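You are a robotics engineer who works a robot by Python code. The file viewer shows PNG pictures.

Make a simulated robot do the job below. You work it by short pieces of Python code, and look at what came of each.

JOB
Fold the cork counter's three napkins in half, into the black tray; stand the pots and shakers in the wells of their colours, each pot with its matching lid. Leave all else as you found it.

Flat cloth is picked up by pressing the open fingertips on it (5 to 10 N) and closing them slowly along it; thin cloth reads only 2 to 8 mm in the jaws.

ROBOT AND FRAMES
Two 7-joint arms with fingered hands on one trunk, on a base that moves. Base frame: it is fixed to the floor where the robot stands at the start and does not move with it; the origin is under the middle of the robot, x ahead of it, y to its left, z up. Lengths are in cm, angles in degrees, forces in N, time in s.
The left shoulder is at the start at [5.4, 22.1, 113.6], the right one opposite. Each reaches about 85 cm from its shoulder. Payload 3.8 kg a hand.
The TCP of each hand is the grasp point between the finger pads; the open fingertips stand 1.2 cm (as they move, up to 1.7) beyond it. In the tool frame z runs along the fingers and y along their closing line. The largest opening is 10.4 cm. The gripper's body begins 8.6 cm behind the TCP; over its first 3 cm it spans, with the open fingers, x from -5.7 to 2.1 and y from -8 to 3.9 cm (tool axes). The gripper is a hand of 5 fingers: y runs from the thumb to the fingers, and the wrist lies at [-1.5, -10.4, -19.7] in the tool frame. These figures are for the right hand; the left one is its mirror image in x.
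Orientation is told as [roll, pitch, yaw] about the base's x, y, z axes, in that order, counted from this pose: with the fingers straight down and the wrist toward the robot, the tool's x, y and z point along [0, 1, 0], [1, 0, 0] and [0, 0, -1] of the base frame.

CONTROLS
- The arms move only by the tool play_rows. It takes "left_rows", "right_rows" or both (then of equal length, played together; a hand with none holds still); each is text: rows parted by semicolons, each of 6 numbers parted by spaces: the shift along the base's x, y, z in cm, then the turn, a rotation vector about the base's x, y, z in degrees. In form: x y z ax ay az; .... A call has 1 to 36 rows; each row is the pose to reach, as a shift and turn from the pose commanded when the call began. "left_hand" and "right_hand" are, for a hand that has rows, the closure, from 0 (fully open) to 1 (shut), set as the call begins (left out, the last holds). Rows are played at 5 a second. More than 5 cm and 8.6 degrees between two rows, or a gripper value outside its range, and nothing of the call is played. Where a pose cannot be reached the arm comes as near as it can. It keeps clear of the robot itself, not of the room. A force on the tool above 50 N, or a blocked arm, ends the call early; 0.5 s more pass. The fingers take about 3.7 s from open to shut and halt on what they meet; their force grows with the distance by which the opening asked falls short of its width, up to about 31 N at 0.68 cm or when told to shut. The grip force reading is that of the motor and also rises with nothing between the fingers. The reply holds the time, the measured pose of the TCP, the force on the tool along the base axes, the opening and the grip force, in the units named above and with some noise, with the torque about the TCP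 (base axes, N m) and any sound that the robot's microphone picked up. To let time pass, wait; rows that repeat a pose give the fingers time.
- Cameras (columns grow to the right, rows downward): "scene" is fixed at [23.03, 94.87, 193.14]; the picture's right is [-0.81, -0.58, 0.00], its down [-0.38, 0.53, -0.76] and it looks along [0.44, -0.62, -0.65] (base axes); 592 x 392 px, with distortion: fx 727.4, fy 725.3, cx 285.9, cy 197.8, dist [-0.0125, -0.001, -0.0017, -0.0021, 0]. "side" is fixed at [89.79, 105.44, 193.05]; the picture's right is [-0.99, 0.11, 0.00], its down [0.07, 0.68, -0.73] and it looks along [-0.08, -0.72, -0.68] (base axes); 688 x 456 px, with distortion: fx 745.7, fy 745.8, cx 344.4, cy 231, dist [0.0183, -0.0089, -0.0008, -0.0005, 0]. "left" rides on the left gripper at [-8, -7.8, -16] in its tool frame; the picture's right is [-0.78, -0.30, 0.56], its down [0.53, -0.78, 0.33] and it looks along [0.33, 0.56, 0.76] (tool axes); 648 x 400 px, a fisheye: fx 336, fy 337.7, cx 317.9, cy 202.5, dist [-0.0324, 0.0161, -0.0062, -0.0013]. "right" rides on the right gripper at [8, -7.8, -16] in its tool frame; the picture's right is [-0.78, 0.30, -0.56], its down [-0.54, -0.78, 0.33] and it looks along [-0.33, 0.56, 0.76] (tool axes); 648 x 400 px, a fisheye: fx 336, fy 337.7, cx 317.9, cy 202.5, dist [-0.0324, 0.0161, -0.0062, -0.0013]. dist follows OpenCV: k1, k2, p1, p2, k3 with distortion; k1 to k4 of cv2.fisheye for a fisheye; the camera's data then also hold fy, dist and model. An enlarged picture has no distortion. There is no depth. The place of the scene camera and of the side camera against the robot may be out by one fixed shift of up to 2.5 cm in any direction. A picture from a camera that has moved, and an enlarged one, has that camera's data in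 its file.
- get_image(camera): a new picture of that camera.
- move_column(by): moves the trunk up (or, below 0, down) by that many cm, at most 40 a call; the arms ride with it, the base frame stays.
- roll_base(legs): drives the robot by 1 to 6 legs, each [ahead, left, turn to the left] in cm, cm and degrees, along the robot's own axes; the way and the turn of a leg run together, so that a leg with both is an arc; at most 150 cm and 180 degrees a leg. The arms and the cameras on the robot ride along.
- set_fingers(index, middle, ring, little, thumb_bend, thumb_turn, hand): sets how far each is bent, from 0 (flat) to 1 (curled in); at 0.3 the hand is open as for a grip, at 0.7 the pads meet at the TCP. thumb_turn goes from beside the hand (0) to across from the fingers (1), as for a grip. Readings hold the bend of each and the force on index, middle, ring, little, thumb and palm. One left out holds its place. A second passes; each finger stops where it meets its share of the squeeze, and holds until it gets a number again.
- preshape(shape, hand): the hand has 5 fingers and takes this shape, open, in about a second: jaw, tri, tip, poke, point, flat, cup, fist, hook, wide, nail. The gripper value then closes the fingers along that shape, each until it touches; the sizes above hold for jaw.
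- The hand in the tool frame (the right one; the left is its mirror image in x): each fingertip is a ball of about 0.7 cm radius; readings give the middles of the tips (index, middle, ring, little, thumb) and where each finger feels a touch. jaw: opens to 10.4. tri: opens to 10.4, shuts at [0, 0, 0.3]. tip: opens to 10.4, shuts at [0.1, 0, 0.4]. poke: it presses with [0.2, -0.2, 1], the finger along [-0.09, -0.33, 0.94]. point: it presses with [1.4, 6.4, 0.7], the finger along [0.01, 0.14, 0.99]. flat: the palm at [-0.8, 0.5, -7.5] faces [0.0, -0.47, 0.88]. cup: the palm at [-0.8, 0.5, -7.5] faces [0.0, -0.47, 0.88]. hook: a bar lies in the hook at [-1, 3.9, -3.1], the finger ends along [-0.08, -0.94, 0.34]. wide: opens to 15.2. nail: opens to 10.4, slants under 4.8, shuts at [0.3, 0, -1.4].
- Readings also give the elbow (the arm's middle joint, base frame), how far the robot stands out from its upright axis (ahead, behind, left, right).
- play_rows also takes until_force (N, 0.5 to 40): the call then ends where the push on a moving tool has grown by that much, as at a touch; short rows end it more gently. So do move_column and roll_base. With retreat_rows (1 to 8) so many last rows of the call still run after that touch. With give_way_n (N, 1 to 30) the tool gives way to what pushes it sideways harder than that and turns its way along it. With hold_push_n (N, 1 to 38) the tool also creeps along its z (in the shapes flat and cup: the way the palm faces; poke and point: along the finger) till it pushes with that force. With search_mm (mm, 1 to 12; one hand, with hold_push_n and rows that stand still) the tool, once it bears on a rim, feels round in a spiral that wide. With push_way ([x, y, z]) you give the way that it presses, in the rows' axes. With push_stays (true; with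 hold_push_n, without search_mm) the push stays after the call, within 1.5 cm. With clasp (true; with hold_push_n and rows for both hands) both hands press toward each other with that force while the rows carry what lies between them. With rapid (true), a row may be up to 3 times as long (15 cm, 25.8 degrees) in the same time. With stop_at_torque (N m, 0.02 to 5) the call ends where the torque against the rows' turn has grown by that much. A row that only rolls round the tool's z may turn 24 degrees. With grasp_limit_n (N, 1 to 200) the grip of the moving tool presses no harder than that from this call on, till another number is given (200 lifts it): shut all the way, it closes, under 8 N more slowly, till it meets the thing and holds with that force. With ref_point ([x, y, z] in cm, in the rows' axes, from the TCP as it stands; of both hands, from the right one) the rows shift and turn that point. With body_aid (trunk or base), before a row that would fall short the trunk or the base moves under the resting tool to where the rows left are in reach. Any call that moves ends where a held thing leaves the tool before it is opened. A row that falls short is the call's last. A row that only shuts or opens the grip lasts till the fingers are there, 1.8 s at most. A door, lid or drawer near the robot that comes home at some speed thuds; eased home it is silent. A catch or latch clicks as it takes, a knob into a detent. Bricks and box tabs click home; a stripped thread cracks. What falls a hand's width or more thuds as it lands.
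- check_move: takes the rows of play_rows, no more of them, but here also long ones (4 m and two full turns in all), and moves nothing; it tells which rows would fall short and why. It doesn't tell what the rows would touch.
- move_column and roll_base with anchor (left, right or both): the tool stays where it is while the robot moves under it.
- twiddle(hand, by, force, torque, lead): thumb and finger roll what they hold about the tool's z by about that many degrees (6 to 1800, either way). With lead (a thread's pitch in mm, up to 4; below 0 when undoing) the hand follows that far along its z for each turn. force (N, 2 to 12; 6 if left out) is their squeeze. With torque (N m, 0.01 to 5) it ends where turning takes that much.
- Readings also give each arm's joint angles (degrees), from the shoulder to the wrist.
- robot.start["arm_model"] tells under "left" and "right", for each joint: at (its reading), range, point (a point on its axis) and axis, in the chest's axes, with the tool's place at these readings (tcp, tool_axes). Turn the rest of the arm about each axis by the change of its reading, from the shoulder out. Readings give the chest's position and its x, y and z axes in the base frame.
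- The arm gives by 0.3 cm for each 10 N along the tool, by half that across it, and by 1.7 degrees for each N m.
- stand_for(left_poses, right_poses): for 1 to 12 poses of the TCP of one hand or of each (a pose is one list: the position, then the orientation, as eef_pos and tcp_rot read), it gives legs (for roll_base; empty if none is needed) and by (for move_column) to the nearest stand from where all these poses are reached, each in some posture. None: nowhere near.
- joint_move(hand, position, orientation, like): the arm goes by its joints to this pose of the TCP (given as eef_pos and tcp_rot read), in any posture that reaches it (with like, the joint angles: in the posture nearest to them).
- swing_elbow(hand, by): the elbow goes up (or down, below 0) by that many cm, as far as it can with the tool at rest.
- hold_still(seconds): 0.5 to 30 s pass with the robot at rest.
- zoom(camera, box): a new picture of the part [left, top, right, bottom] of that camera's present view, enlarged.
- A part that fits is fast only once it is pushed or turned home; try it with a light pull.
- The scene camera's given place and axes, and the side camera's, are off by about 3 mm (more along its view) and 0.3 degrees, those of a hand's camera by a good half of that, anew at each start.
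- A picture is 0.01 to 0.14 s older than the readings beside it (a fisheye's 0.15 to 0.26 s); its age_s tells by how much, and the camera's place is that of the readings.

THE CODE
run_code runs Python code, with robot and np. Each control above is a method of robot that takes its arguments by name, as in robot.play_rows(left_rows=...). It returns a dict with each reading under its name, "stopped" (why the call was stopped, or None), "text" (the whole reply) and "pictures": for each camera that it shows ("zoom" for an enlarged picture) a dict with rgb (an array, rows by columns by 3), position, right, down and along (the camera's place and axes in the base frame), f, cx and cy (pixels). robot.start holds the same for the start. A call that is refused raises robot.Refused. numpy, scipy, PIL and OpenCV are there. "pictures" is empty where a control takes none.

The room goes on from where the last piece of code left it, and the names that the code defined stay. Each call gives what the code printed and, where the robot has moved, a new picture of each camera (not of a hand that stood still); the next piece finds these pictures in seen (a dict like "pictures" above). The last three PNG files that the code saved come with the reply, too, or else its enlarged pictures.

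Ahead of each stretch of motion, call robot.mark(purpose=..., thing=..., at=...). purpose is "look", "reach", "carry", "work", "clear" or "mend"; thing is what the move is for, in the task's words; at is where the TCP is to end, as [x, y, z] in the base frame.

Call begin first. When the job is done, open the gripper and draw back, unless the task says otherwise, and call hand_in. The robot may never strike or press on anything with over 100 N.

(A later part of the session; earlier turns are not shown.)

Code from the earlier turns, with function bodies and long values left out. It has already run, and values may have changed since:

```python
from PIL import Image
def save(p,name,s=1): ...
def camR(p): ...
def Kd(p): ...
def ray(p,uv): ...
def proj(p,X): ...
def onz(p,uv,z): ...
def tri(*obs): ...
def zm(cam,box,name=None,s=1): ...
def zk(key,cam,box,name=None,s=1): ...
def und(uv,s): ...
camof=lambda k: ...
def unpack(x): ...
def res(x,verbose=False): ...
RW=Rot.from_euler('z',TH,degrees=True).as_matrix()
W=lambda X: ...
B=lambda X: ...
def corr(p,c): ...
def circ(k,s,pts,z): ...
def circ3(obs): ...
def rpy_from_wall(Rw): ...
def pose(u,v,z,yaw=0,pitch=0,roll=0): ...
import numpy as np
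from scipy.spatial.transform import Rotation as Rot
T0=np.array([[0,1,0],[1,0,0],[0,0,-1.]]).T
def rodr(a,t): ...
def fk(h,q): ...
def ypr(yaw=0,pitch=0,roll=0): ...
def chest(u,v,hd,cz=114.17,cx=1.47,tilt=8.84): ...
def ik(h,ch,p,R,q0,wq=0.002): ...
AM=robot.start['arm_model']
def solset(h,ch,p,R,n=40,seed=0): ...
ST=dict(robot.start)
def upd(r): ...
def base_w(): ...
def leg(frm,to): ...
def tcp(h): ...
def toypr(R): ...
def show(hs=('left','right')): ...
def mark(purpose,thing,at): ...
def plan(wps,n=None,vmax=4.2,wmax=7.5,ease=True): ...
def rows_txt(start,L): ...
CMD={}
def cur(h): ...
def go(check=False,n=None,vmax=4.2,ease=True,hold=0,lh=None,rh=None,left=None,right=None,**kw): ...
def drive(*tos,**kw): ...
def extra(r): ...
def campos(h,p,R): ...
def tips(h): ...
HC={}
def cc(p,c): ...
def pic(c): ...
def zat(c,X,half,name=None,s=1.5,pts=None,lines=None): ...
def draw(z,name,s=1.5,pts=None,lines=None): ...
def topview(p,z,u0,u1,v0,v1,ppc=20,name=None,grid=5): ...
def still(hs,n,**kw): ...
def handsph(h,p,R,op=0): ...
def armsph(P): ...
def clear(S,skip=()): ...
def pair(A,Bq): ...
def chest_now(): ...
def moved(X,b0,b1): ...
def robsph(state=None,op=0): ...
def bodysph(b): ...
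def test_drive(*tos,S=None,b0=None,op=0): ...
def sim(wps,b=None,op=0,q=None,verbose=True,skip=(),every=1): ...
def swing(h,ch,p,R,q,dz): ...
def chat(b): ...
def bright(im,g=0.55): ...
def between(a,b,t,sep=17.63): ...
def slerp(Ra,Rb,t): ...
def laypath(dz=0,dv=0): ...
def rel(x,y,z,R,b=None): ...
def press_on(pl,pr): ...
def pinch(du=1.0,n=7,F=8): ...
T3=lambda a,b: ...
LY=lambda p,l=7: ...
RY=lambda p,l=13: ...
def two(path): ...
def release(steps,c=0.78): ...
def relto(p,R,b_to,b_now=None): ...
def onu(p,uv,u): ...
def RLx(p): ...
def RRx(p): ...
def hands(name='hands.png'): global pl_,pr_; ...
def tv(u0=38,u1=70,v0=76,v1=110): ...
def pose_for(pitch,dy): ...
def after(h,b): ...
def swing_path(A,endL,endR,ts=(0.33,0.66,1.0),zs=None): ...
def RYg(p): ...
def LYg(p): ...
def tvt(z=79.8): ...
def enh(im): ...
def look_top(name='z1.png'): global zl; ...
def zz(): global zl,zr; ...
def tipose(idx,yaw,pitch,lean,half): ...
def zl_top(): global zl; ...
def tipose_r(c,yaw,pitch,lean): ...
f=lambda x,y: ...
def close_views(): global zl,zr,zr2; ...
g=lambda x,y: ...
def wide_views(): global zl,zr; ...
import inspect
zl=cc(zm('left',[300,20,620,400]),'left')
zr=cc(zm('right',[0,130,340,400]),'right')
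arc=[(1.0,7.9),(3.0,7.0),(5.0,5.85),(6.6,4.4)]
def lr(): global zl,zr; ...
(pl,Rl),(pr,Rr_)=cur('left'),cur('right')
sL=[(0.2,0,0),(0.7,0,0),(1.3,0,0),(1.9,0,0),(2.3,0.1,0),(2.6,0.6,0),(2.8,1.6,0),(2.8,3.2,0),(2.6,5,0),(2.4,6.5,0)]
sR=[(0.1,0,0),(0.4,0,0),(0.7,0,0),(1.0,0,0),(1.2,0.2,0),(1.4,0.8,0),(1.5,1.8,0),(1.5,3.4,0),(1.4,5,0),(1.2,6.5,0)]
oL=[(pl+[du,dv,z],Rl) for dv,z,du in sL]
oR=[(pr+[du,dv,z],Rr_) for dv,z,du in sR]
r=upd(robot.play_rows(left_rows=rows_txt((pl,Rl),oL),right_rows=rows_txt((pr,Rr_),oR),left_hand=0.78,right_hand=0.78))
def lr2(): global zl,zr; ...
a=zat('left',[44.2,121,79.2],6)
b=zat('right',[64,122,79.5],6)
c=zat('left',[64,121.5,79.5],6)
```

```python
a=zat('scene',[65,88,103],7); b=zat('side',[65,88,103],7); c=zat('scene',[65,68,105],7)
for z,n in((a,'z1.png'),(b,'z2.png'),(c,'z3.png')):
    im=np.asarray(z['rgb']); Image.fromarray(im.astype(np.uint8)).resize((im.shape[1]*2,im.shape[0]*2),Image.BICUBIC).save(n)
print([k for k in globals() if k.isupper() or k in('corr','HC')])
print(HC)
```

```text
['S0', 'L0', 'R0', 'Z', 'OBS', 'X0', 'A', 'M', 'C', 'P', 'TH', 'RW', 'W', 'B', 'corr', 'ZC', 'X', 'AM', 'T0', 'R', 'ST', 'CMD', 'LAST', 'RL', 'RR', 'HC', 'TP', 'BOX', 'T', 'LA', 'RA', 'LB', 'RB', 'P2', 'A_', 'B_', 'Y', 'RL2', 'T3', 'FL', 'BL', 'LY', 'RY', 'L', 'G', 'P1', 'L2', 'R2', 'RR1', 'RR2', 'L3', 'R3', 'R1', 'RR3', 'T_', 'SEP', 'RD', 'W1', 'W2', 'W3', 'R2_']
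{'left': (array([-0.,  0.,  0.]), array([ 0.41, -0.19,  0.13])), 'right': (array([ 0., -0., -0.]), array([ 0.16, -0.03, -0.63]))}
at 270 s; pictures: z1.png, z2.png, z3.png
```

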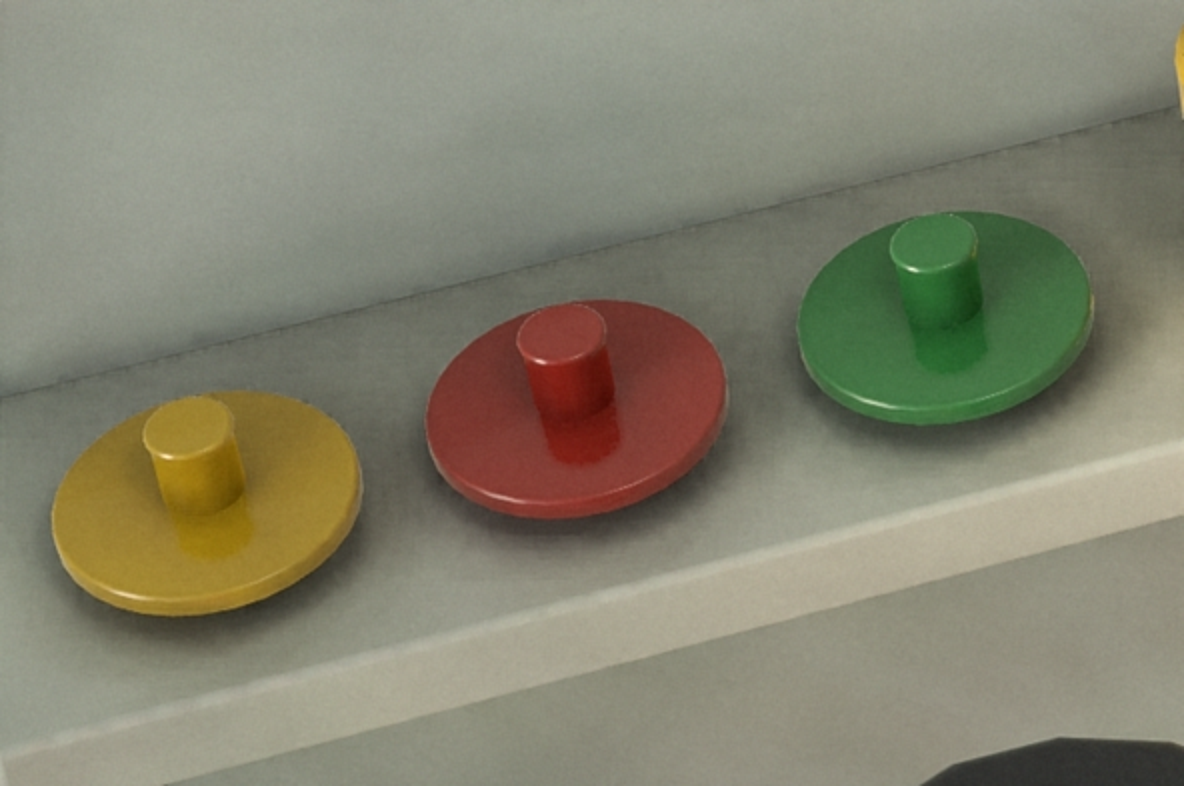

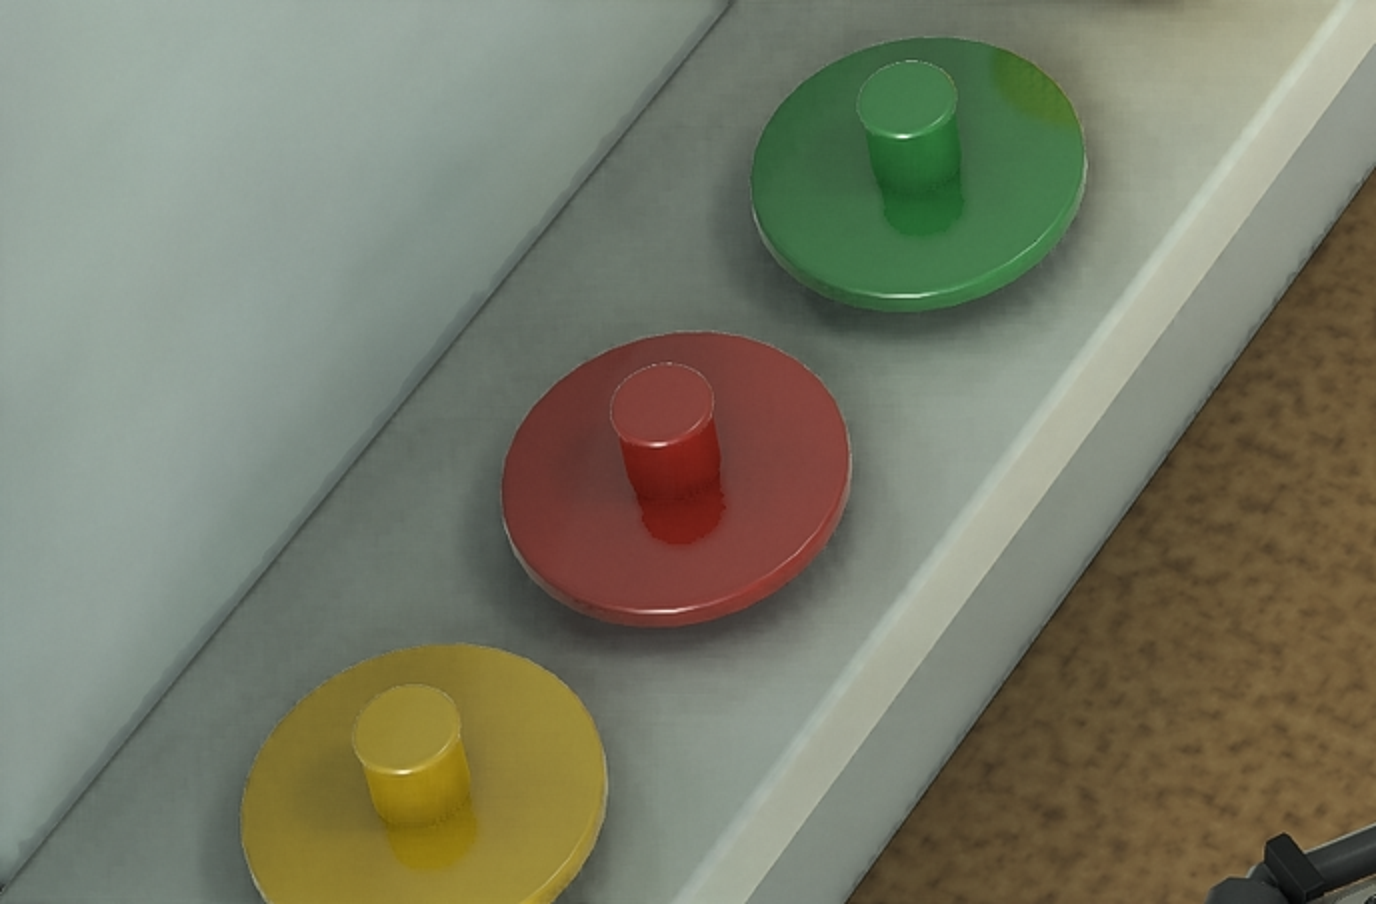

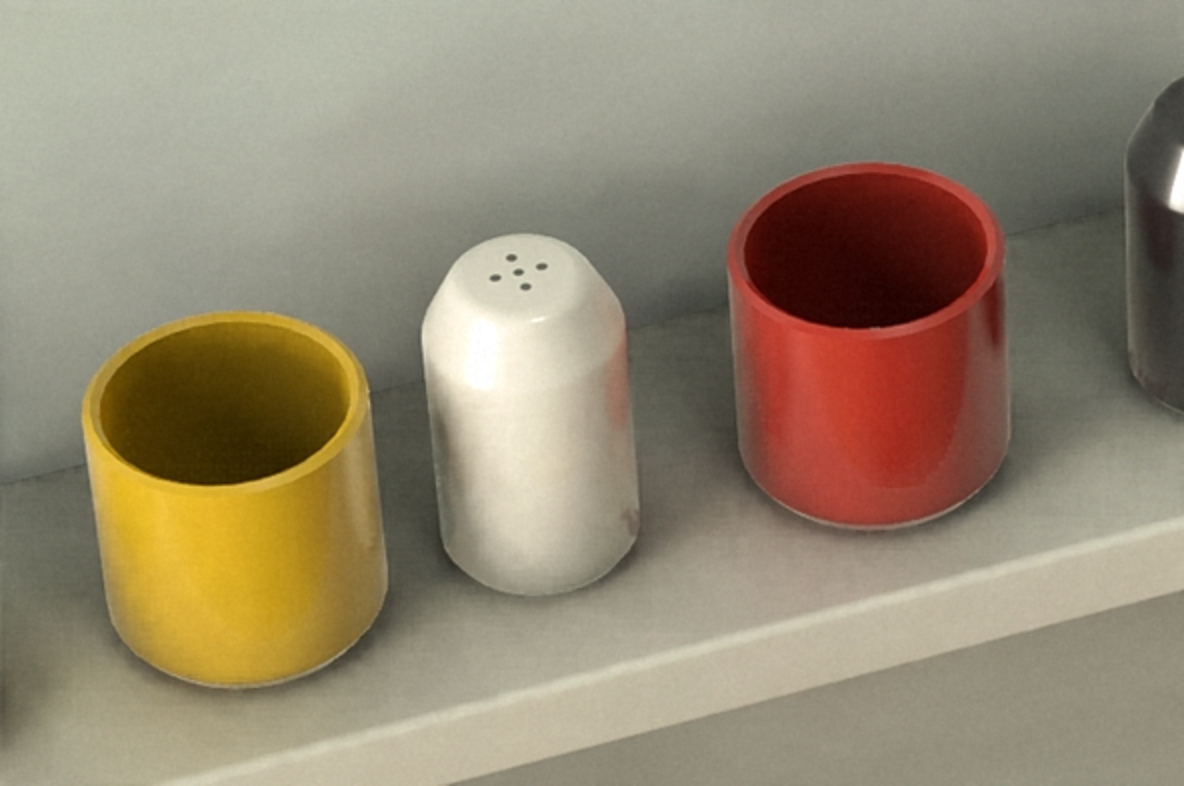

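```python
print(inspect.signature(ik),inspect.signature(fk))
RNG=np.array(AM['left']['range']) if 'left' in AM else None
def chest_at(b,z=114.17,fx=1.47,tilt=8.83):
    Rz=Rot.from_euler('z',b[2],degrees=True).as_matrix()
    return np.array([b[0],b[1],0])+Rz@np.array([fx,0,z]),Rz@Rot.from_euler('y',tilt,degrees=True).as_matrix()
def marg(q): return np.minimum(q-RNG[:,0],RNG[:,1]-q)
import time
t0=time.time()
b=(10,30,-15); ch=chest_at(b)
q=np.array(ST['left_joint angles'],float)
for v in(95,82,70,50,30,14):
    q,e,P=ik('left',ch,np.array([65,v,106.]),ypr(55,0,15),q); print(v,e,q.round(0),P[3].round(0),P[5].round(0))
print(time.time()-t0)
def told(p,R): return [float(x) for x in np.r_[B(p),Rot.from_matrix(RW@R).as_euler('xyz',degrees=True)]]
for yaw in(45,55):
    r=robot.stand_for(left_poses=[told([65,v,z],ypr(yaw,0,15)) for v,z in((94.6,104),(94.6,110),(74,112),(50,112),(30,114),(14,106),(14,114))]); print(r['text'])
```

```text
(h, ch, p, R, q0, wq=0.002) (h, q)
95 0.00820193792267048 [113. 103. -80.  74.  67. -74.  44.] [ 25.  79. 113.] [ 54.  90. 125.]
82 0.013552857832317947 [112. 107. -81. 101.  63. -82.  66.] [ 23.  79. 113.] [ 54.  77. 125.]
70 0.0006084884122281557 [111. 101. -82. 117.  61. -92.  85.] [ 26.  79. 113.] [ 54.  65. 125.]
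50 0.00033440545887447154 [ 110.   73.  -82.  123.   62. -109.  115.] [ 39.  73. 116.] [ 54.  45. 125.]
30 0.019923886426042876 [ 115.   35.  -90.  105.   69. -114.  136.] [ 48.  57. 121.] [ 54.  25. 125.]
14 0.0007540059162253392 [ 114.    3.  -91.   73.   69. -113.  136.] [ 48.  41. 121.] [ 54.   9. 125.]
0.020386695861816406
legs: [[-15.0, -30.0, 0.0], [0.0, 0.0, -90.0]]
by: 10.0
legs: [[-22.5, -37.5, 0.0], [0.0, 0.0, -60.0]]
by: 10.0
at 270 s; pictures: scene, side
```

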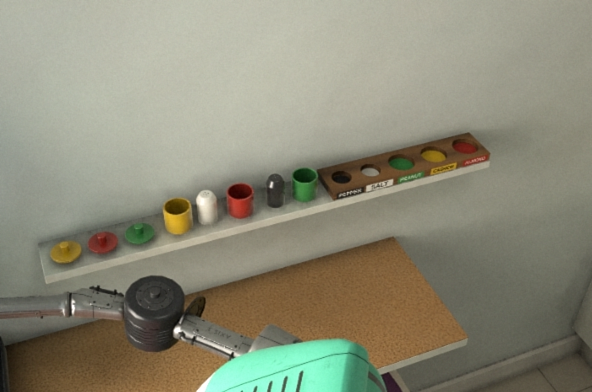

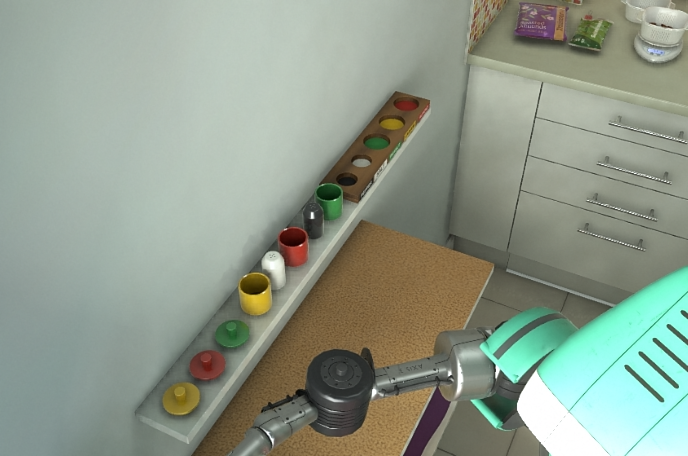

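```python
def evalstand(b,z,yaw,lean,pitch=0,verbose=False,q0=None):
    tilt=np.interp(z,[99.7,114.2,125,136],[20.5,8.8,3,0]); fx=np.interp(z,[99.7,114.2,125,136],[6.9,1.5,0,0])
    ch=chest_at(b,z,fx,tilt); R=ypr(yaw,pitch,lean)
    q=np.array([100,70,-80,100,60,-85,70.]) if q0 is None else np.array(q0,float)
    worst=999; emax=0; cl=99; reach=0
    for v,zz in((82,104),(94.6,104),(94.6,111),(74,112),(62,106),(50,113),(42,106),(30,114),(21,106),(14,114),(14,106)):
        q,e,P=ik('left',ch,np.array([65.2,v,zz]),R,q); m=marg(q); m[3]=min(144-q[3],q[3]-25)
        worst=min(worst,m.min()); emax=max(emax,e); cl=min(cl,clear(armsph(P))[0])
        if verbose: print(v,zz,'%.2f'%e,q.round(0),P[3].round(0))
    return worst,emax,cl
res=[]
for z in(114,122,130):
  for hd in(-30,-15,0,15):
    for u in(0,5,10):
      for v in(20,28,36,44):
        for yaw in(50,):
            w,e,c=evalstand((u,v,hd),z,yaw,12); res.append((round(w,0),round(e,2),c,z,hd,u,v,yaw))
res.sort(key=lambda r:-r[0]+100*(r[1]>0.1))
for r in res[:25]: print(r)
```

```text
(np.float64(10.0), np.float64(0.01), 13.6, 130, -30, 0, 28, 50)
(np.float64(10.0), np.float64(0.02), 13.5, 130, -15, 5, 28, 50)
(np.float64(8.0), np.float64(0.01), 13.6, 130, -30, 0, 36, 50)
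(np.float64(8.0), np.float64(0.02), 13.6, 130, 0, 10, 28, 50)
(np.float64(7.0), np.float64(0.01), 13.0, 130, -15, 10, 20, 50)
(np.float64(5.0), np.float64(0.02), 13.6, 122, 0, 10, 28, 50)
(np.float64(4.0), np.float64(0.02), 14.0, 122, -15, 0, 28, 50)
(np.float64(4.0), np.float64(0.01), 13.5, 130, -15, 5, 36, 50)
(np.float64(3.0), np.float64(0.0), 13.5, 122, -15, 5, 28, 50)
(np.float64(3.0), np.float64(0.02), 14.1, 130, -15, 0, 28, 50)
(np.float64(3.0), np.float64(0.02), 13.0, 130, -15, 10, 28, 50)
(np.float64(2.0), np.float64(0.02), 13.5, 122, -30, 0, 28, 50)
(np.float64(2.0), np.float64(0.02), 13.0, 130, -30, 5, 28, 50)
(np.float64(2.0), np.float64(0.02), 13.1, 130, -30, 5, 36, 50)
(np.float64(1.0), np.float64(0.02), 13.5, 114, -15, 5, 28, 50)
(np.float64(1.0), np.float64(0.05), 13.1, 114, -15, 10, 36, 50)
(np.float64(1.0), np.float64(0.02), 13.5, 114, 0, 10, 28, 50)
(np.float64(1.0), np.float64(0.02), 13.5, 122, -30, 0, 36, 50)
(np.float64(1.0), np.float64(0.08), 13.0, 122, -30, 5, 28, 50)
(np.float64(1.0), np.float64(0.02), 13.0, 122, -30, 5, 36, 50)
(np.float64(1.0), np.float64(0.1), 10.6, 122, -30, 10, 28, 50)
(np.float64(1.0), np.float64(0.02), 13.0, 122, -15, 10, 20, 50)
(np.float64(1.0), np.float64(0.02), 13.0, 122, -15, 10, 28, 50)
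(np.float64(1.0), np.float64(0.02), 13.1, 122, -15, 10, 36, 50)
(np.float64(1.0), np.float64(0.02), 10.6, 130, -30, 10, 20, 50)
at 270 s; pictures: none, as the robot has not moved
```

```python
from scipy.optimize import least_squares
def ikbest(h,ch,p,R,q0,wm=0.3):
    mid=RNG.mean(1); half=(RNG[:,1]-RNG[:,0])/2
    Rt=ch[1].T@R@T0; pt=ch[1].T@(np.array(p,float)-ch[0])
    def f(q):
        x,Rx,_,_=fk(h,q)
        m=np.minimum(q-RNG[:,0],RNG[:,1]-q)
        return np.r_[(x-pt)*10,np.degrees(Rot.from_matrix(Rx@Rt.T).as_rotvec())*5,wm*np.exp(-m/15)*10]
    s=least_squares(f,np.clip(q0,RNG[:,0]+1,RNG[:,1]-1),bounds=(RNG[:,0],RNG[:,1]),max_nfev=30)
    return ik(h,ch,np.array(p,float),R,s.x)
def evalstand(b,z,yaw,lean,pitch=0,verbose=False):
    tilt=np.interp(z,[99.7,114.2,125,136],[20.5,8.8,3,0]); fx=np.interp(z,[99.7,114.2,125,136],[6.9,1.5,0,0])
    ch=chest_at(b,z,fx,tilt); R=ypr(yaw,pitch,lean)
    q=np.array([100,70,-80,100,60,-85,70.]); worst=999; emax=0; cl=99
    for v,zz in((94.6,105),(74,112),(56,113),(36,114),(14,114),(14,106)):
        q,e,P=ikbest('left',ch,[65.2,v,zz],R,q); m=marg(q); m[3]=min(144-q[3],q[3]-25)
        worst=min(worst,m.min()); emax=max(emax,e); cl=min(cl,clear(armsph(P))[0])
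        if verbose: print(v,zz,'%.2f'%e,q.round(0),P[3].round(0))
    return worst,emax,cl
t0=time.time(); res=[]
for z in(116,126):
  for hd in(-30,-10,10):
    for u in(0,8):
      for v in(22,32):
            w,e,c=evalstand((u,v,hd),z,52,12); res.append((float(round(w,0)),float(round(e,2)),c,z,hd,u,v))
res.sort(key=lambda r:-r[0]+100*(r[1]>0.1))
for r in res[:14]: print(r)
print(time.time()-t0)
r=res[0]; evalstand((r[5],r[6],r[4]),r[3],52,12,verbose=True)
```

```text
(16.0, 0.01, 13.7, 126, -30, 0, 32)
(13.0, 0.01, 12.9, 126, -30, 8, 32)
(12.0, 0.0, 13.7, 116, -10, 8, 22)
(12.0, 0.0, 13.4, 126, -10, 8, 22)
(9.0, 0.01, 13.6, 126, -10, 8, 32)
(8.0, 0.0, 12.7, 126, -30, 8, 22)
(7.0, 0.01, 13.8, 116, -30, 0, 32)
(6.0, 0.01, 13.7, 116, -10, 8, 32)
(2.0, 0.01, 12.8, 116, -30, 8, 22)
(1.0, 11.61, 6.2, 116, -30, 8, 32)
(0.0, 26.37, 6.0, 116, 10, 8, 32)
(-2.0, 3.13, 14.3, 116, -10, 0, 22)
(-2.0, 1.79, 13.9, 116, 10, 8, 22)
(-2.0, 3.65, 14.2, 126, -10, 0, 22)
6.843607425689697
94.6 105 0.00 [ 82. 107. -88.  59.  82. -48.  44.] [ 24.  77. 127.]
74 112 0.00 [ 76. 111. -70.  99.  63. -72.  80.] [ 23.  77. 129.]
56 113 0.01 [ 35.  94. -25. 110.  58. -92. 102.] [ 31.  74. 128.]
36 114 0.00 [ 120.   58. -112.  100.   67.  -99.  123.] [ 40.  61. 133.]
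14 114 0.01 [ 115.   13. -119.   59.   84.  -94.  126.] [ 40.  39. 136.]
14 106 0.00 [ 106.   14. -116.   61.   76.  -91.  131.] [ 41.  39. 131.]
at 270 s; pictures: none, as the robot has not moved
```

```python
BS=np.array([3.,30.,-28.]); ZT=127.
ch=chest_at(BS,ZT,0,3)
pr0=pic('right'); p_,R_=tcp('right')
camrel=(R_.T@(pr0['position']-p_),[R_.T@pr0[a] for a in('right','down','along')])
def camat(p,R):
    q=dict(pr0); q['position']=np.array(p)+R@camrel[0]
    for a,v in zip(('right','down','along'),camrel[1]): q[a]=R@v
    return q
T_=np.array([[65.3,v,z] for v in(12,22,29,36,42,50,63,75) for z in(103,108)],float)
res=[]
for pos in((38,-2,108),(36,4,108),(34,-6,112),(40,6,104)):
  for yaw in range(0,91,15):
    for pit in(30,45,60):
      for ln in(-30,-15,0,15):
        R=ypr(yaw,pit,ln); uv=proj(camat(pos,R),T_)
        ok=(uv[:,0]>30)&(uv[:,0]<610)&(uv[:,1]>20)&(uv[:,1]<380)&((uv[:,1]<125)|(uv[:,0]<270))
        if ok.all():
            q,e,P=ikbest('right',ch,pos,R,np.array([60,30,-60,100,-80,40,-100.]))
            res.append((float(marg(q).min().round(0)),round(float(e),2),pos,yaw,pit,ln,q.round(0),P[3].round(0),uv[0].round(0),uv[-1].round(0)))
res.sort(key=lambda r:-r[0]+100*(r[1]>0.1))
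for r in res[:14]: print(r)
```

```text
(27.0, 0.0, (38, -2, 108), 30, 60, -15, array([  66.,   78.,  -94.,  117., -134.,  -33., -143.]), array([-10., -20., 122.]), array([244., 241.]), array([ 38., 128.]))
(24.0, 0.0, (34, -6, 112), 30, 45, -15, array([ -19.,  112.,   -4.,  120., -137.,  -36., -123.]), array([-11., -19., 135.]), array([254., 204.]), array([75., 86.]))
(22.0, 0.0, (34, -6, 112), 30, 60, -30, array([  78.,   89., -101.,  119., -142.,  -35., -115.]), array([-15., -19., 125.]), array([239., 256.]), array([ 34., 198.]))
(20.0, 0.0, (38, -2, 108), 30, 60, 0, array([  52.,   78.,  -78.,  117., -141.,  -31., -152.]), array([-11., -19., 121.]), array([235., 240.]), array([61., 77.]))
(20.0, 0.0, (34, -6, 112), 30, 45, 0, array([ -12.,  110.,   -9.,  124., -135.,  -32., -140.]), array([-12., -18., 135.]), array([241., 198.]), array([94., 35.]))
(20.0, 0.0, (34, -6, 112), 30, 60, -15, array([  78.,   89., -100.,  120., -144.,  -36., -128.]), array([-15., -19., 125.]), array([225., 254.]), array([ 38., 144.]))
(18.0, 0.0, (34, -6, 112), 30, 60, 0, array([  75.,   89.,  -97.,  120., -146.,  -37., -140.]), array([-15., -19., 125.]), array([212., 249.]), array([57., 92.]))
(15.0, 0.0, (34, -6, 112), 30, 60, 15, array([  46.,   90.,  -68.,  121., -149.,  -38., -153.]), array([-15., -18., 126.]), array([200., 240.]), array([89., 48.]))
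(12.0, 0.0, (38, -2, 108), 30, 60, 15, array([  39.,   77.,  -64.,  118., -150.,  -30., -160.]), array([-11., -19., 120.]), array([226., 237.]), array([98., 34.]))
(7.0, 0.01, (34, -6, 112), 45, 60, 15, array([ 108.,   80., -130.,  108., -157.,  -55., -141.]), array([-11., -20., 127.]), array([240., 282.]), array([136., 106.]))
(1.0, 4.15, (34, -6, 112), 15, 30, -30, array([   4.,   42.,   11.,  124.,  -90.,   63., -171.]), array([-10., -11., 106.]), array([244., 155.]), array([34., 94.]))
(1.0, 8.37, (34, -6, 112), 15, 30, -15, array([ 144.,   92., -146.,  129.,  -67.,   22., -171.]), array([-16., -18., 126.]), array([233., 138.]), array([35., 24.]))
at 270 s; pictures: none, as the robot has not moved
```

```python
res=[]
for pos in((44,0,100),(42,6,100),(46,-6,102),(40,0,98),(46,4,104)):
  for yaw in(15,22,30,38):
    for pit in(45,55,65):
      for ln in(-30,-15,0):
        R=ypr(yaw,pit,ln); uv=proj(camat(pos,R),T_)
        ok=(uv[:,0]>25)&(uv[:,0]<610)&(uv[:,1]>20)&(uv[:,1]<380)&((uv[:,1]<125)|(uv[:,0]<280))
        if ok.all():
            q,e,P=ikbest('right',ch,pos,R,np.array([60,30,-60,100,-80,40,-100.]))
            res.append((float(marg(q).min().round(0)),round(float(e),2),pos,yaw,pit,ln,q.round(0),P[3].round(0),uv[0].round(0),uv[-1].round(0),camat(pos,R)['position'].round(0)))
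res.sort(key=lambda r:-r[0]+100*(r[1]>0.1))
for r in res[:14]: print(*r)
```

```text
36.0 0.0 (44, 0, 100) 30 55 -30 [  70.   59. -104.   99. -128.  -34. -134.] [ -1. -20. 119.] [263. 173.] [ 27. 133.] [ 26.  -4. 107.]
35.0 0.0 (44, 0, 100) 38 65 -30 [  68.   54. -106.   91. -129.  -48. -132.] [  1. -19. 118.] [270. 202.] [ 41. 171.] [ 26.  -5. 104.]
34.0 0.0 (40, 0, 98) 30 55 -30 [  65.   64. -104.  102. -130.  -37. -137.] [ -4. -20. 119.] [275. 157.] [ 40. 124.] [ 22.  -4. 105.]
33.0 0.0 (46, -6, 102) 38 65 -30 [  76.   53. -111.   81. -131.  -53. -121.] [  2. -19. 120.] [222. 216.] [ 26. 179.] [ 28. -11. 106.]
31.0 0.0 (46, -6, 102) 38 65 -15 [  76.   52. -112.   80. -133.  -56. -134.] [  3. -19. 120.] [225. 212.] [ 41. 127.] [ 27. -11. 104.]
26.0 0.0 (46, -6, 102) 38 55 -30 [  85.   52. -119.   81. -138.  -50. -112.] [  3. -20. 123.] [241. 186.] [ 50. 141.] [ 29. -12. 109.]
26.0 0.0 (46, -6, 102) 38 65 0 [  76.   53. -111.   80. -137.  -58. -146.] [  3. -19. 120.] [228. 208.] [69. 81.] [ 27. -11. 102.]
25.0 0.0 (46, -6, 102) 38 55 -15 [  86.   53. -119.   83. -139.  -49. -127.] [  3. -20. 123.] [243. 182.] [65. 89.] [ 28. -11. 107.]
24.0 0.0 (46, -6, 102) 30 45 -15 [  93.   57. -122.   93. -140.  -33. -125.] [  1. -20. 125.] [237. 145.] [51. 42.] [ 28.  -9. 110.]
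24.0 0.0 (46, -6, 102) 38 55 0 [  86.   55. -119.   85. -140.  -48. -142.] [  2. -20. 123.] [247. 179.] [94. 43.] [ 27. -10. 105.]
24.0 0.0 (40, 0, 98) 22 45 -15 [  43.   68.  -74.  113. -138.  -14. -148.] [ -8. -19. 117.] [278. 125.] [45. 23.] [ 22.  -0. 106.]
23.0 0.0 (46, -6, 102) 30 45 -30 [  92.   55. -123.   88. -141.  -38. -108.] [  2. -20. 125.] [232. 156.] [ 35. 105.] [ 29. -11. 111.]
21.0 0.0 (46, -6, 102) 30 65 0 [  62.   58.  -92.   88. -139.  -46. -151.] [ -1. -19. 117.] [206. 194.] [39. 55.] [ 26.  -8. 102.]
21.0 0.0 (40, 0, 98) 30 65 -15 [  38.   61.  -76.  100. -139.  -42. -151.] [ -6. -18. 114.] [263. 193.] [ 37. 106.] [ 21.  -2. 100.]
at 270 s; pictures: none, as the robot has not moved
```

```python
b0=base_w()
def rob(a,l,z,b=None):
    b=b0 if b is None else b; t=np.radians(b[2]); return np.array([b[0]+a*np.cos(t)-l*np.sin(t),b[1]+a*np.sin(t)+l*np.cos(t),z])
Lw=[((38,126,90.5),ypr(64,4,10)),(rob(58,20,92),ypr(b0[2]+28,2,11)),(rob(46,38,91),ypr(b0[2]+48,0,12))]
Rw=[((55,125,90.5),ypr(67,7,10)),(rob(68,-6,92),ypr(b0[2]+20,14,4)),(rob(56,3,91),ypr(b0[2]+32,22,-5))]
q,st=sim({'left':Lw,'right':Rw},op=2.3,every=2)
go(left=Lw,right=Rw,check=True);
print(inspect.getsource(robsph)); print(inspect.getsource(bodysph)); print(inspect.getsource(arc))
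```

```text
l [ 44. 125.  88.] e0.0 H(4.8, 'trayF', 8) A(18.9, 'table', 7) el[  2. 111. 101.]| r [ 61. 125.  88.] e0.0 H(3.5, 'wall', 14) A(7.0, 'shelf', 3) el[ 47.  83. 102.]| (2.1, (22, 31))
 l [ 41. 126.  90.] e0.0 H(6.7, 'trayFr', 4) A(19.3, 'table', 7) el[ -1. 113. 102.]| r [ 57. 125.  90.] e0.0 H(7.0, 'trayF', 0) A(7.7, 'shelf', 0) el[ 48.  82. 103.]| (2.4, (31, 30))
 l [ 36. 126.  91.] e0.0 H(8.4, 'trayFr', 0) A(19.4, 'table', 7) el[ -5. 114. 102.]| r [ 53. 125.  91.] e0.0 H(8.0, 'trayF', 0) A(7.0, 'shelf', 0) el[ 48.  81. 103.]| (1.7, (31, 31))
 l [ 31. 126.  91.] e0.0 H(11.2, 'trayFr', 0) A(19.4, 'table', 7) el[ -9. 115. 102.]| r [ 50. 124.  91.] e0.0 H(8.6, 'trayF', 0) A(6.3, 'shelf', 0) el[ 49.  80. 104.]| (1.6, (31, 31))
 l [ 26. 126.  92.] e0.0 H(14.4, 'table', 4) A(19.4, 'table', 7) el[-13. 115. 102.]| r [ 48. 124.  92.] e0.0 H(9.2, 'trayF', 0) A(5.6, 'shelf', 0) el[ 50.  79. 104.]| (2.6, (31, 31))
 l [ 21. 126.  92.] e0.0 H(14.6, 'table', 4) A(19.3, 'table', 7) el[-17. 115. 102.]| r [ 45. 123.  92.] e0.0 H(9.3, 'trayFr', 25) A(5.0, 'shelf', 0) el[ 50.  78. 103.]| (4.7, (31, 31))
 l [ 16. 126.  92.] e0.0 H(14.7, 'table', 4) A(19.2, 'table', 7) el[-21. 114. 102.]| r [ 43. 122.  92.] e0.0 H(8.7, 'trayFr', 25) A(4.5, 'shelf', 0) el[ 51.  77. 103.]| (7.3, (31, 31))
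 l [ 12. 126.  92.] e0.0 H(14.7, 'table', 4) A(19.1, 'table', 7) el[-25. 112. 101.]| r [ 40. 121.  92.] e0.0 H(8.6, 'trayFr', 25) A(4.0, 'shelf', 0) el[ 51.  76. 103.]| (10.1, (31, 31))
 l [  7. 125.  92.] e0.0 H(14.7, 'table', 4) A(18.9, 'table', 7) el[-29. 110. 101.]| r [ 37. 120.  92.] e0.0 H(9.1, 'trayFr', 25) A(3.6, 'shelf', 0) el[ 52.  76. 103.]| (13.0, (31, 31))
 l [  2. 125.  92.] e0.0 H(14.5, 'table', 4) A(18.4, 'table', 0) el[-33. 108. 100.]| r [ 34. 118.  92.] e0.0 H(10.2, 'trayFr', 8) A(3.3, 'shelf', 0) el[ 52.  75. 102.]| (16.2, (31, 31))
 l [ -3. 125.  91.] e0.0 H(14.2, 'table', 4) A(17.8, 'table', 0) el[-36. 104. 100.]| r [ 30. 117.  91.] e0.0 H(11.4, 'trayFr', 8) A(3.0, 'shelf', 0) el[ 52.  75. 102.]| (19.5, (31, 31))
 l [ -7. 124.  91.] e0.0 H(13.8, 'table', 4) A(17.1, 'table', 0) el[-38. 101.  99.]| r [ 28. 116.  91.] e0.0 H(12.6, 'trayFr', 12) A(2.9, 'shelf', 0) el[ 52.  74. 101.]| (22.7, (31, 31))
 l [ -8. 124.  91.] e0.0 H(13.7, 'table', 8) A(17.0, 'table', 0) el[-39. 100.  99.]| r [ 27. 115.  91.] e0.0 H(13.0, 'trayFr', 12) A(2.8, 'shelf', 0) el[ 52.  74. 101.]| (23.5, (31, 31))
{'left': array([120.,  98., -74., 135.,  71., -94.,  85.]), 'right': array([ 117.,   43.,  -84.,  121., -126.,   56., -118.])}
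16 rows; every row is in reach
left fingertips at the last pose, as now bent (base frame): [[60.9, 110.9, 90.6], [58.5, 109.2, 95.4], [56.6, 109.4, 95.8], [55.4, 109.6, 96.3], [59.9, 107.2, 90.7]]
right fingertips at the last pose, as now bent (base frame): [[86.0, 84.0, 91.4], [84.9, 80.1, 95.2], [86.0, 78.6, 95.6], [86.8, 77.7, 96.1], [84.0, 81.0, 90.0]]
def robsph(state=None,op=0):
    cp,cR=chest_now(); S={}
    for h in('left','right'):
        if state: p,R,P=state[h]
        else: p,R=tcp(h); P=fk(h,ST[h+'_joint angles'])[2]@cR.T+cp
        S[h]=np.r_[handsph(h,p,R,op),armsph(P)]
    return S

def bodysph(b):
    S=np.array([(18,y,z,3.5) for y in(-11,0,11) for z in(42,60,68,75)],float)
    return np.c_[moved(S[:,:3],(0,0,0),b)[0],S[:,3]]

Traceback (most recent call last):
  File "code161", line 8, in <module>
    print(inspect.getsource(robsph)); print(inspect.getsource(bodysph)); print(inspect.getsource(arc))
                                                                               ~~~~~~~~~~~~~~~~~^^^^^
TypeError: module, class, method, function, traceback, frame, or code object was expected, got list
at 270 s; pictures: scene, side
```

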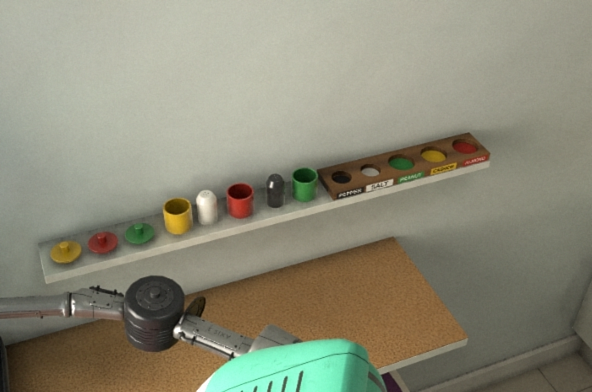

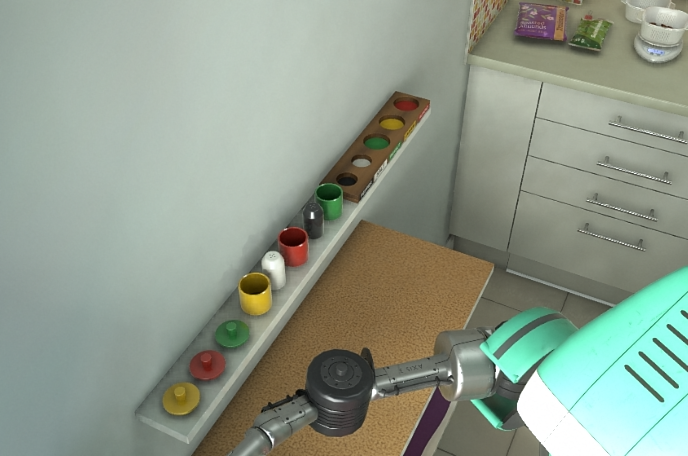

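```python
def arc(b,t,n=24):
    a,l,th=leg(np.array(b,float),t); out=[]
    for s in np.linspace(0,1,n):
        tt=np.radians(th)*s
        if abs(th)>1e-3 and s>0:
            V=np.array([[np.sin(tt),np.cos(tt)-1],[1-np.cos(tt),np.sin(tt)]])/tt; d=V@np.array([a,l])*s
        else: d=np.array([a,l])*s
        h=np.radians(b[2]); out.append(np.array([b[0]+d[0]*np.cos(h)-d[1]*np.sin(h),b[1]+d[0]*np.sin(h)+d[1]*np.cos(h),b[2]+th*s]))
    return out
sp=robot.start['pictures']
Image.fromarray(np.vstack([sp['left']['rgb'],sp['right']['rgb']]).astype(np.uint8)).resize((972,1200)).save('z1.png')
Image.fromarray(bright(np.vstack([pic('left')['rgb'],pic('right')['rgb']]))).resize((972,1200)).save('z2.png')
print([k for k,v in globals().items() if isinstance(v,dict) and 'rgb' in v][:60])
```

```text
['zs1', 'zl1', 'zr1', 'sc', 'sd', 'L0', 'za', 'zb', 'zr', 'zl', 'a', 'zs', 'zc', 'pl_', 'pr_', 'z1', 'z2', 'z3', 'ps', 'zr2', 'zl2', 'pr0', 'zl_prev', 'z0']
at 270 s; pictures: z1.png, z2.png
```

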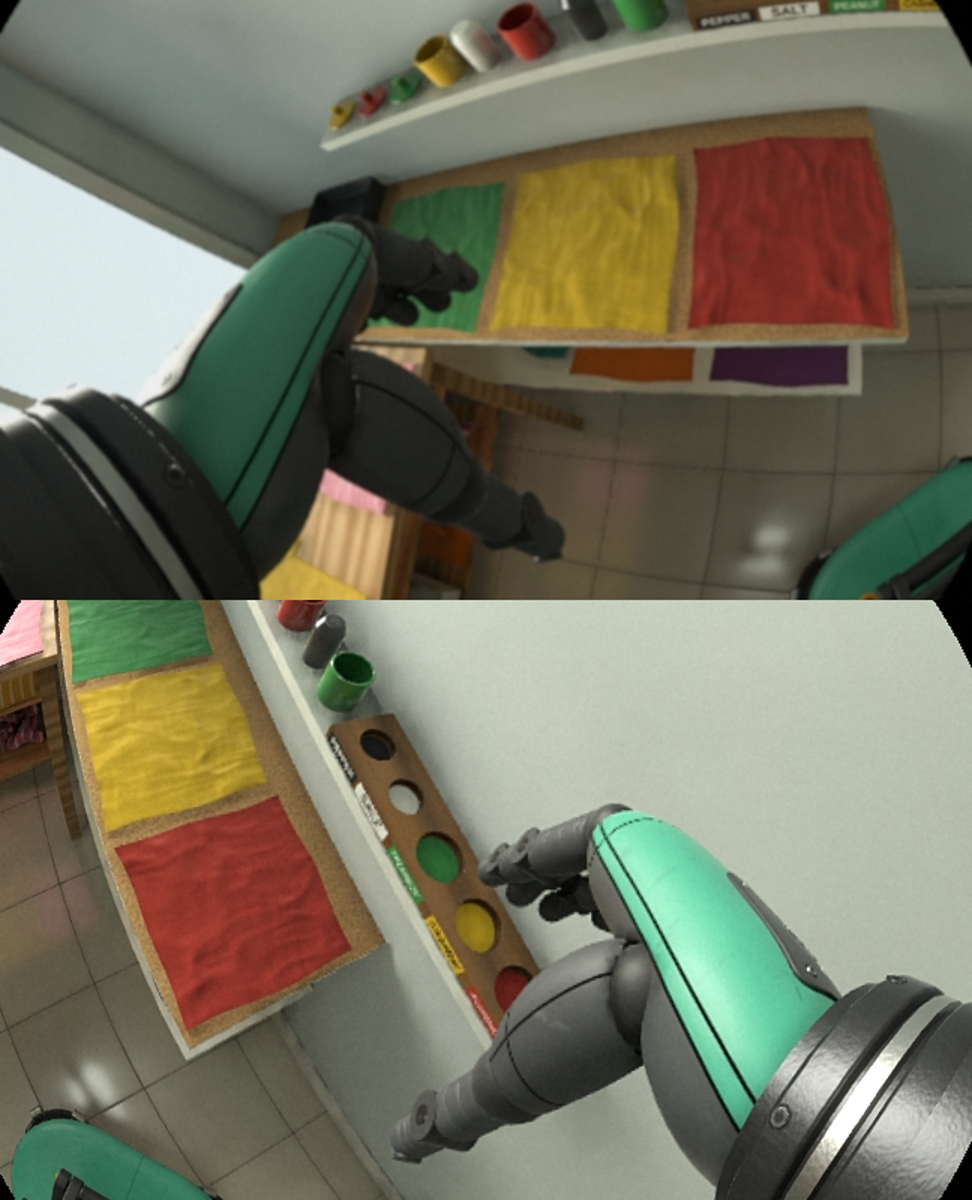

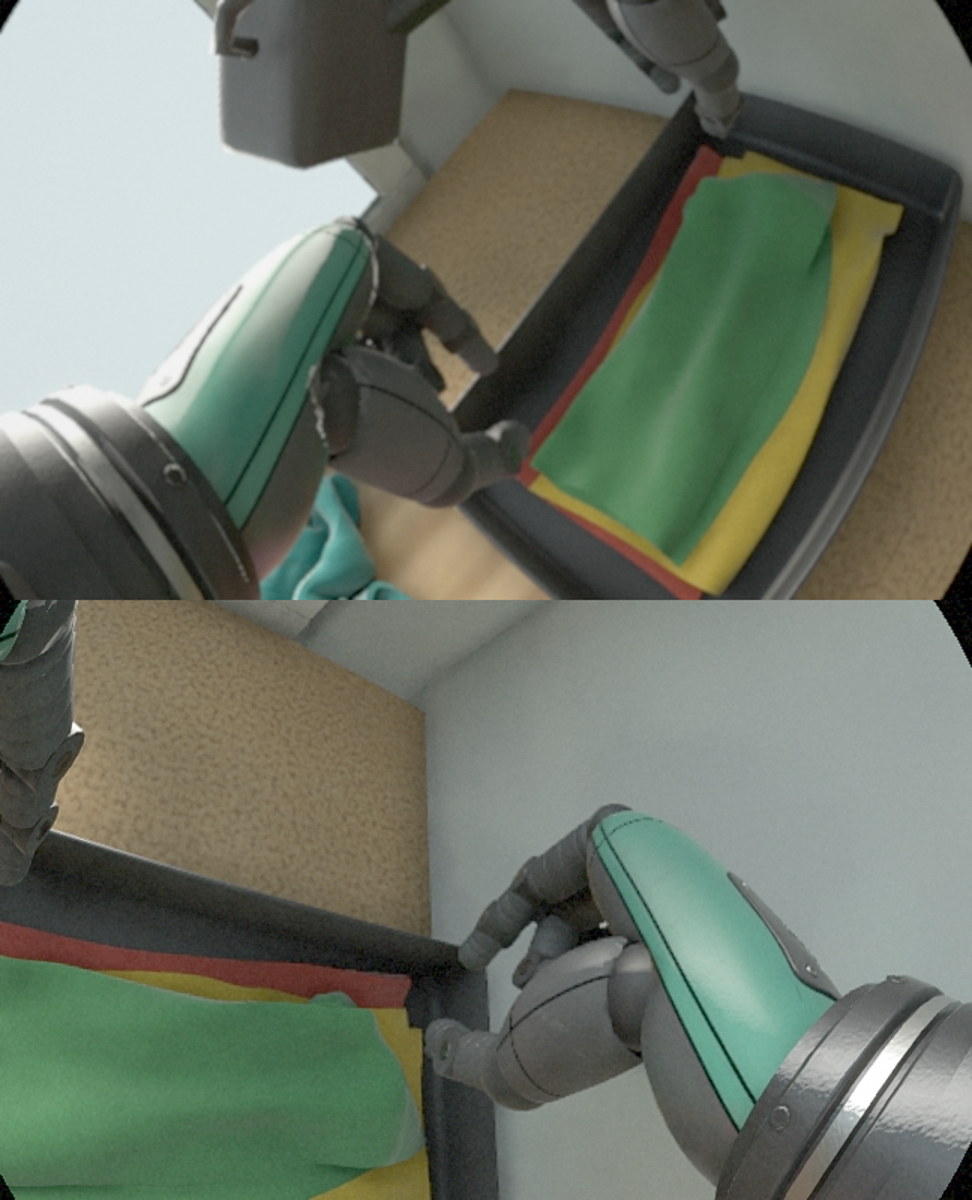

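```python
B1=np.r_[rob(-35,0,0)[:2],b0[2]]; print(B1)
test_drive(B1,op=2.3)
Lw=[(rob(62,16,88,B1),ypr(b0[2]+24,2,11)),(rob(45,39,88,B1),ypr(b0[2]+52,0,12))]
Rw=[(rob(70,-17,86.5,B1),ypr(b0[2]+18,14,4)),(rob(55,-8,85,B1),ypr(b0[2]+36,26,-8))]
q,st=sim({'left':Lw,'right':Rw},b=B1,op=2.3,every=3)
S={h:np.r_[handsph(h,*st[h][:2],2.3),armsph(st[h][2])]+[0,0,27,0] for h in st}
test_drive(BS,S=S,b0=B1)
print(leg(b0,B1),leg(B1,BS),[moved(st[h][0],B1,BS)[0] for h in st])
```

```text
[-16.65  35.3   59.55]
[-16.65  35.3   59.55] {'left': (4.0, 'trayFr', 25), 'right': (2.4, 'wall', 14), 'body': (3.9, 'table', 10)}
 l [27. 95. 87.] e0.0 H(10.2, 'table', 25) A(22.1, 'table', 0) el[-15.  81. 101.]| r [44. 95. 87.] e0.0 H(8.1, 'counter', 25) A(19.9, 'counter', 0) el[ 29.  53. 102.]| (2.8, (22, 31))
 l [20. 96. 88.] e0.0 H(10.4, 'table', 4) A(21.0, 'table', 0) el[-21.  84. 101.]| r [42. 93. 87.] e0.0 H(7.9, 'counter', 25) A(18.6, 'counter', 0) el[ 32.  49. 102.]| (3.7, (31, 31))
 l [13. 97. 88.] e0.0 H(10.6, 'table', 4) A(20.4, 'table', 0) el[-28.  85. 101.]| r [39. 91. 87.] e0.0 H(7.6, 'counter', 25) A(17.7, 'counter', 0) el[ 34.  45. 101.]| (7.3, (31, 31))
 l [ 6. 97. 88.] e0.0 H(10.7, 'table', 4) A(20.3, 'table', 0) el[-34.  85. 101.]| r [36. 89. 87.] e0.0 H(8.1, 'counter', 25) A(16.9, 'counter', 0) el[ 35.  42. 101.]| (12.3, (31, 31))
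 l [-1. 97. 88.] e0.0 H(10.8, 'table', 4) A(20.5, 'table', 0) el[-39.  84. 100.]| r [32. 86. 86.] e0.0 H(8.9, 'counter', 8) A(16.2, 'counter', 0) el[ 36.  39. 100.]| (17.8, (31, 31))
 l [-8. 97. 88.] e0.0 H(10.7, 'table', 4) A(21.2, 'table', 0) el[-45.  81. 100.]| r [29. 84. 86.] e0.0 H(10.5, 'counter', 8) A(15.5, 'counter', 0) el[37. 37. 99.]| (23.3, (31, 31))
 l [-15.  96.  88.] e0.0 H(10.7, 'table', 4) A(22.8, 'table', 0) el[-50.  78. 100.]| r [25. 82. 86.] e0.0 H(12.5, 'counter', 12) A(14.8, 'counter', 0) el[37. 34. 99.]| (28.7, (31, 31))
 l [-22.  95.  88.] e0.0 H(10.7, 'table', 4) A(25.6, 'table', 0) el[-55.  73.  99.]| r [21. 80. 85.] e0.0 H(14.6, 'table', 4) A(14.2, 'counter', 0) el[37. 32. 98.]| (34.0, (31, 31))
 l [-27.  94.  88.] e0.0 H(10.7, 'table', 8) A(28.5, 'table', 0) el[-57.  68.  99.]| r [18. 79. 85.] e0.0 H(15.6, 'table', 4) A(13.8, 'counter', 0) el[37. 31. 98.]| (37.8, (31, 31))
{'left': array([117., 102., -77., 139.,  67., -91.,  89.]), 'right': array([ 107.,   70.,  -87.,  130., -125.,   33., -133.])}
[  3.  30. -28.] {'left': (4.6, 'wall', 2), 'right': (9.7, 'rack', 8), 'body': (11.5, 'counter', 11)}
[-35.0, -0.0, 0.0] [19.3, -11.53, -87.55] [array([61.04, 43.31, 88.  ]), array([47.81, -2.88, 85.  ])]
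at 270 s; pictures: none, as the robot has not moved
```

```python
mark('clear','green napkin',after('left',B1)[0])
r=drive(B1); show(); print(r['text'][:300])
B1=base_w()
Lw=[(rob(62,16,88,B1),ypr(B1[2]+24,2,11)),(rob(45,40,88,B1),ypr(B1[2]+54,0,12))]
Rw=[(rob(70,-17,86.5,B1),ypr(B1[2]+18,14,4)),(rob(55,-8,85,B1),ypr(B1[2]+36,26,-8))]
go(left=Lw,right=Rw,check=True);
```

```text
t 273.2 stopped None base [-17.09  35.18  59.55] chest [-13.34  41.7   99.71] tilt 20.5
left p [27.89 95.17 87.11] ypr [58.   4.9  9. ] F [ 0.31  0.08 -0.2 ] open 2.26 gf 0.1 ff [0.1, 0.0, 0.0, 0.1, 0.0, 0.0] 
    elbow [-14.24  80.36 100.8 ] q [114.7, 2.4, -83.1, 54.7, 60.2, -66.4, 58.7]
right p [44.8  95.18 87.21] ypr [63.7  4.9 12.7] F [-0.02  0.22 -0.1 ] open 2.46 gf 0.0 ff [0.0, 0.0, 0.1, 0.0, 0.0, 0.0] 
    elbow [ 28.5   53.89 101.9 ] q [117.8, 21.0, -90.2, 41.5, -111.0, 59.6, -163.2]
t: 273.2
left_eef_pos: [74.94, 64.95, 87.11]
left_tcp_rot: [-9.0, -4.8, 26.0]
left_force: [0.3, -0.1, -0.2]
left_moment: [0.02, 0.02, 0.02]
left_opening: 2.26
left_grasp_force: 0.1
left_shape: tip
left_bend: [0.6, 0.93, 0.95, 0.96, 0.61, 1.0]
left_finger forces: [0.1, 0.0, 0.0, 0.1, 0.0, 0.0]
left_f
16 rows; every row is in reach
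left fingertips at the last pose, as now bent (base frame): [[27.2, 96.6, 87.6], [25.0, 94.6, 92.5], [23.1, 94.6, 92.9], [21.9, 94.7, 93.3], [26.5, 92.8, 87.7]]
right fingertips at the last pose, as now bent (base frame): [[58.2, 58.0, 85.5], [57.5, 53.7, 89.0], [58.7, 52.2, 89.3], [59.6, 51.4, 89.7], [56.4, 55.0, 83.9]]
at 273 s; pictures: scene, right, left, side
```

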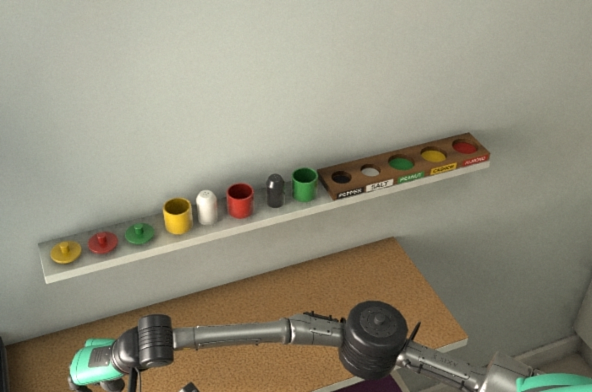

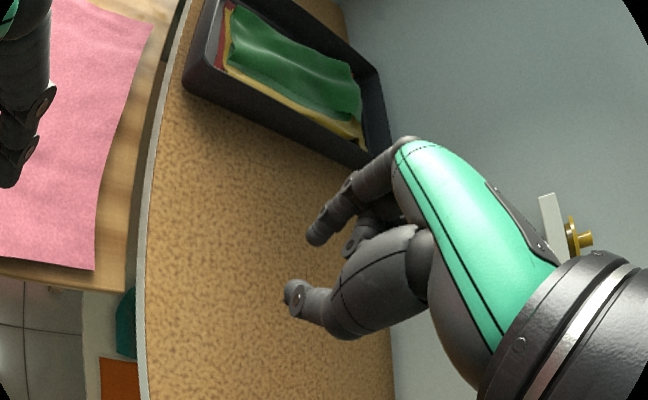

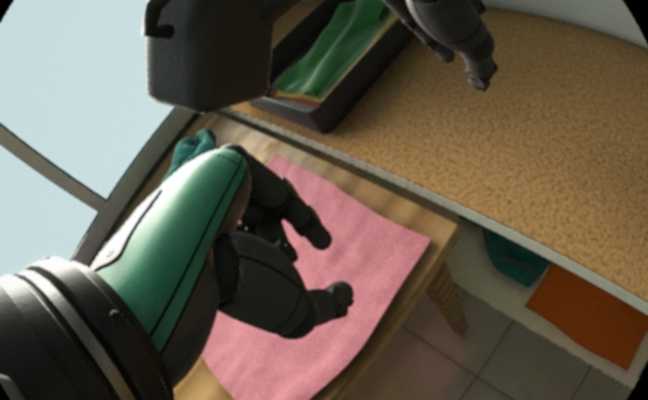

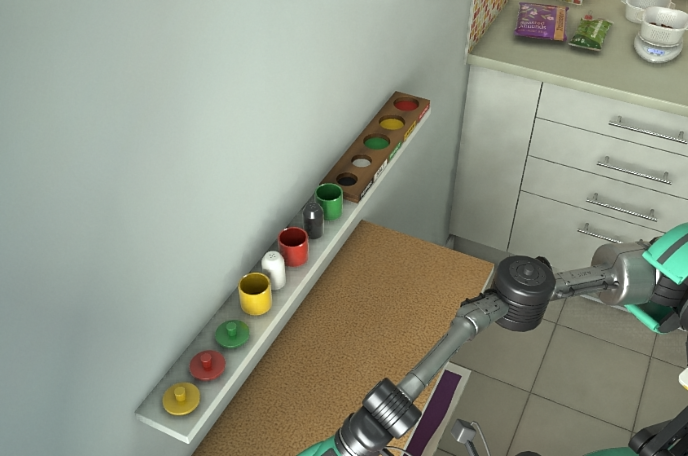

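```python
a=zat('right',[55,121,79.5],14); b=zat('left',[50,121,79.5],10); c=zat('right',[65,94.6,103],4)
for z,n in((a,'z1.png'),(b,'z2.png'),(c,'z3.png')): Image.fromarray(bright(np.asarray(z['rgb']))).resize((900,900),Image.BICUBIC).save(n)
print(a['position'],b['position']); zlid=c
```

```text
[ 30.64  92.02 100.42] [ 27.84  84.42 103.6 ]
at 273 s; pictures: z1.png, z2.png, z3.png
```

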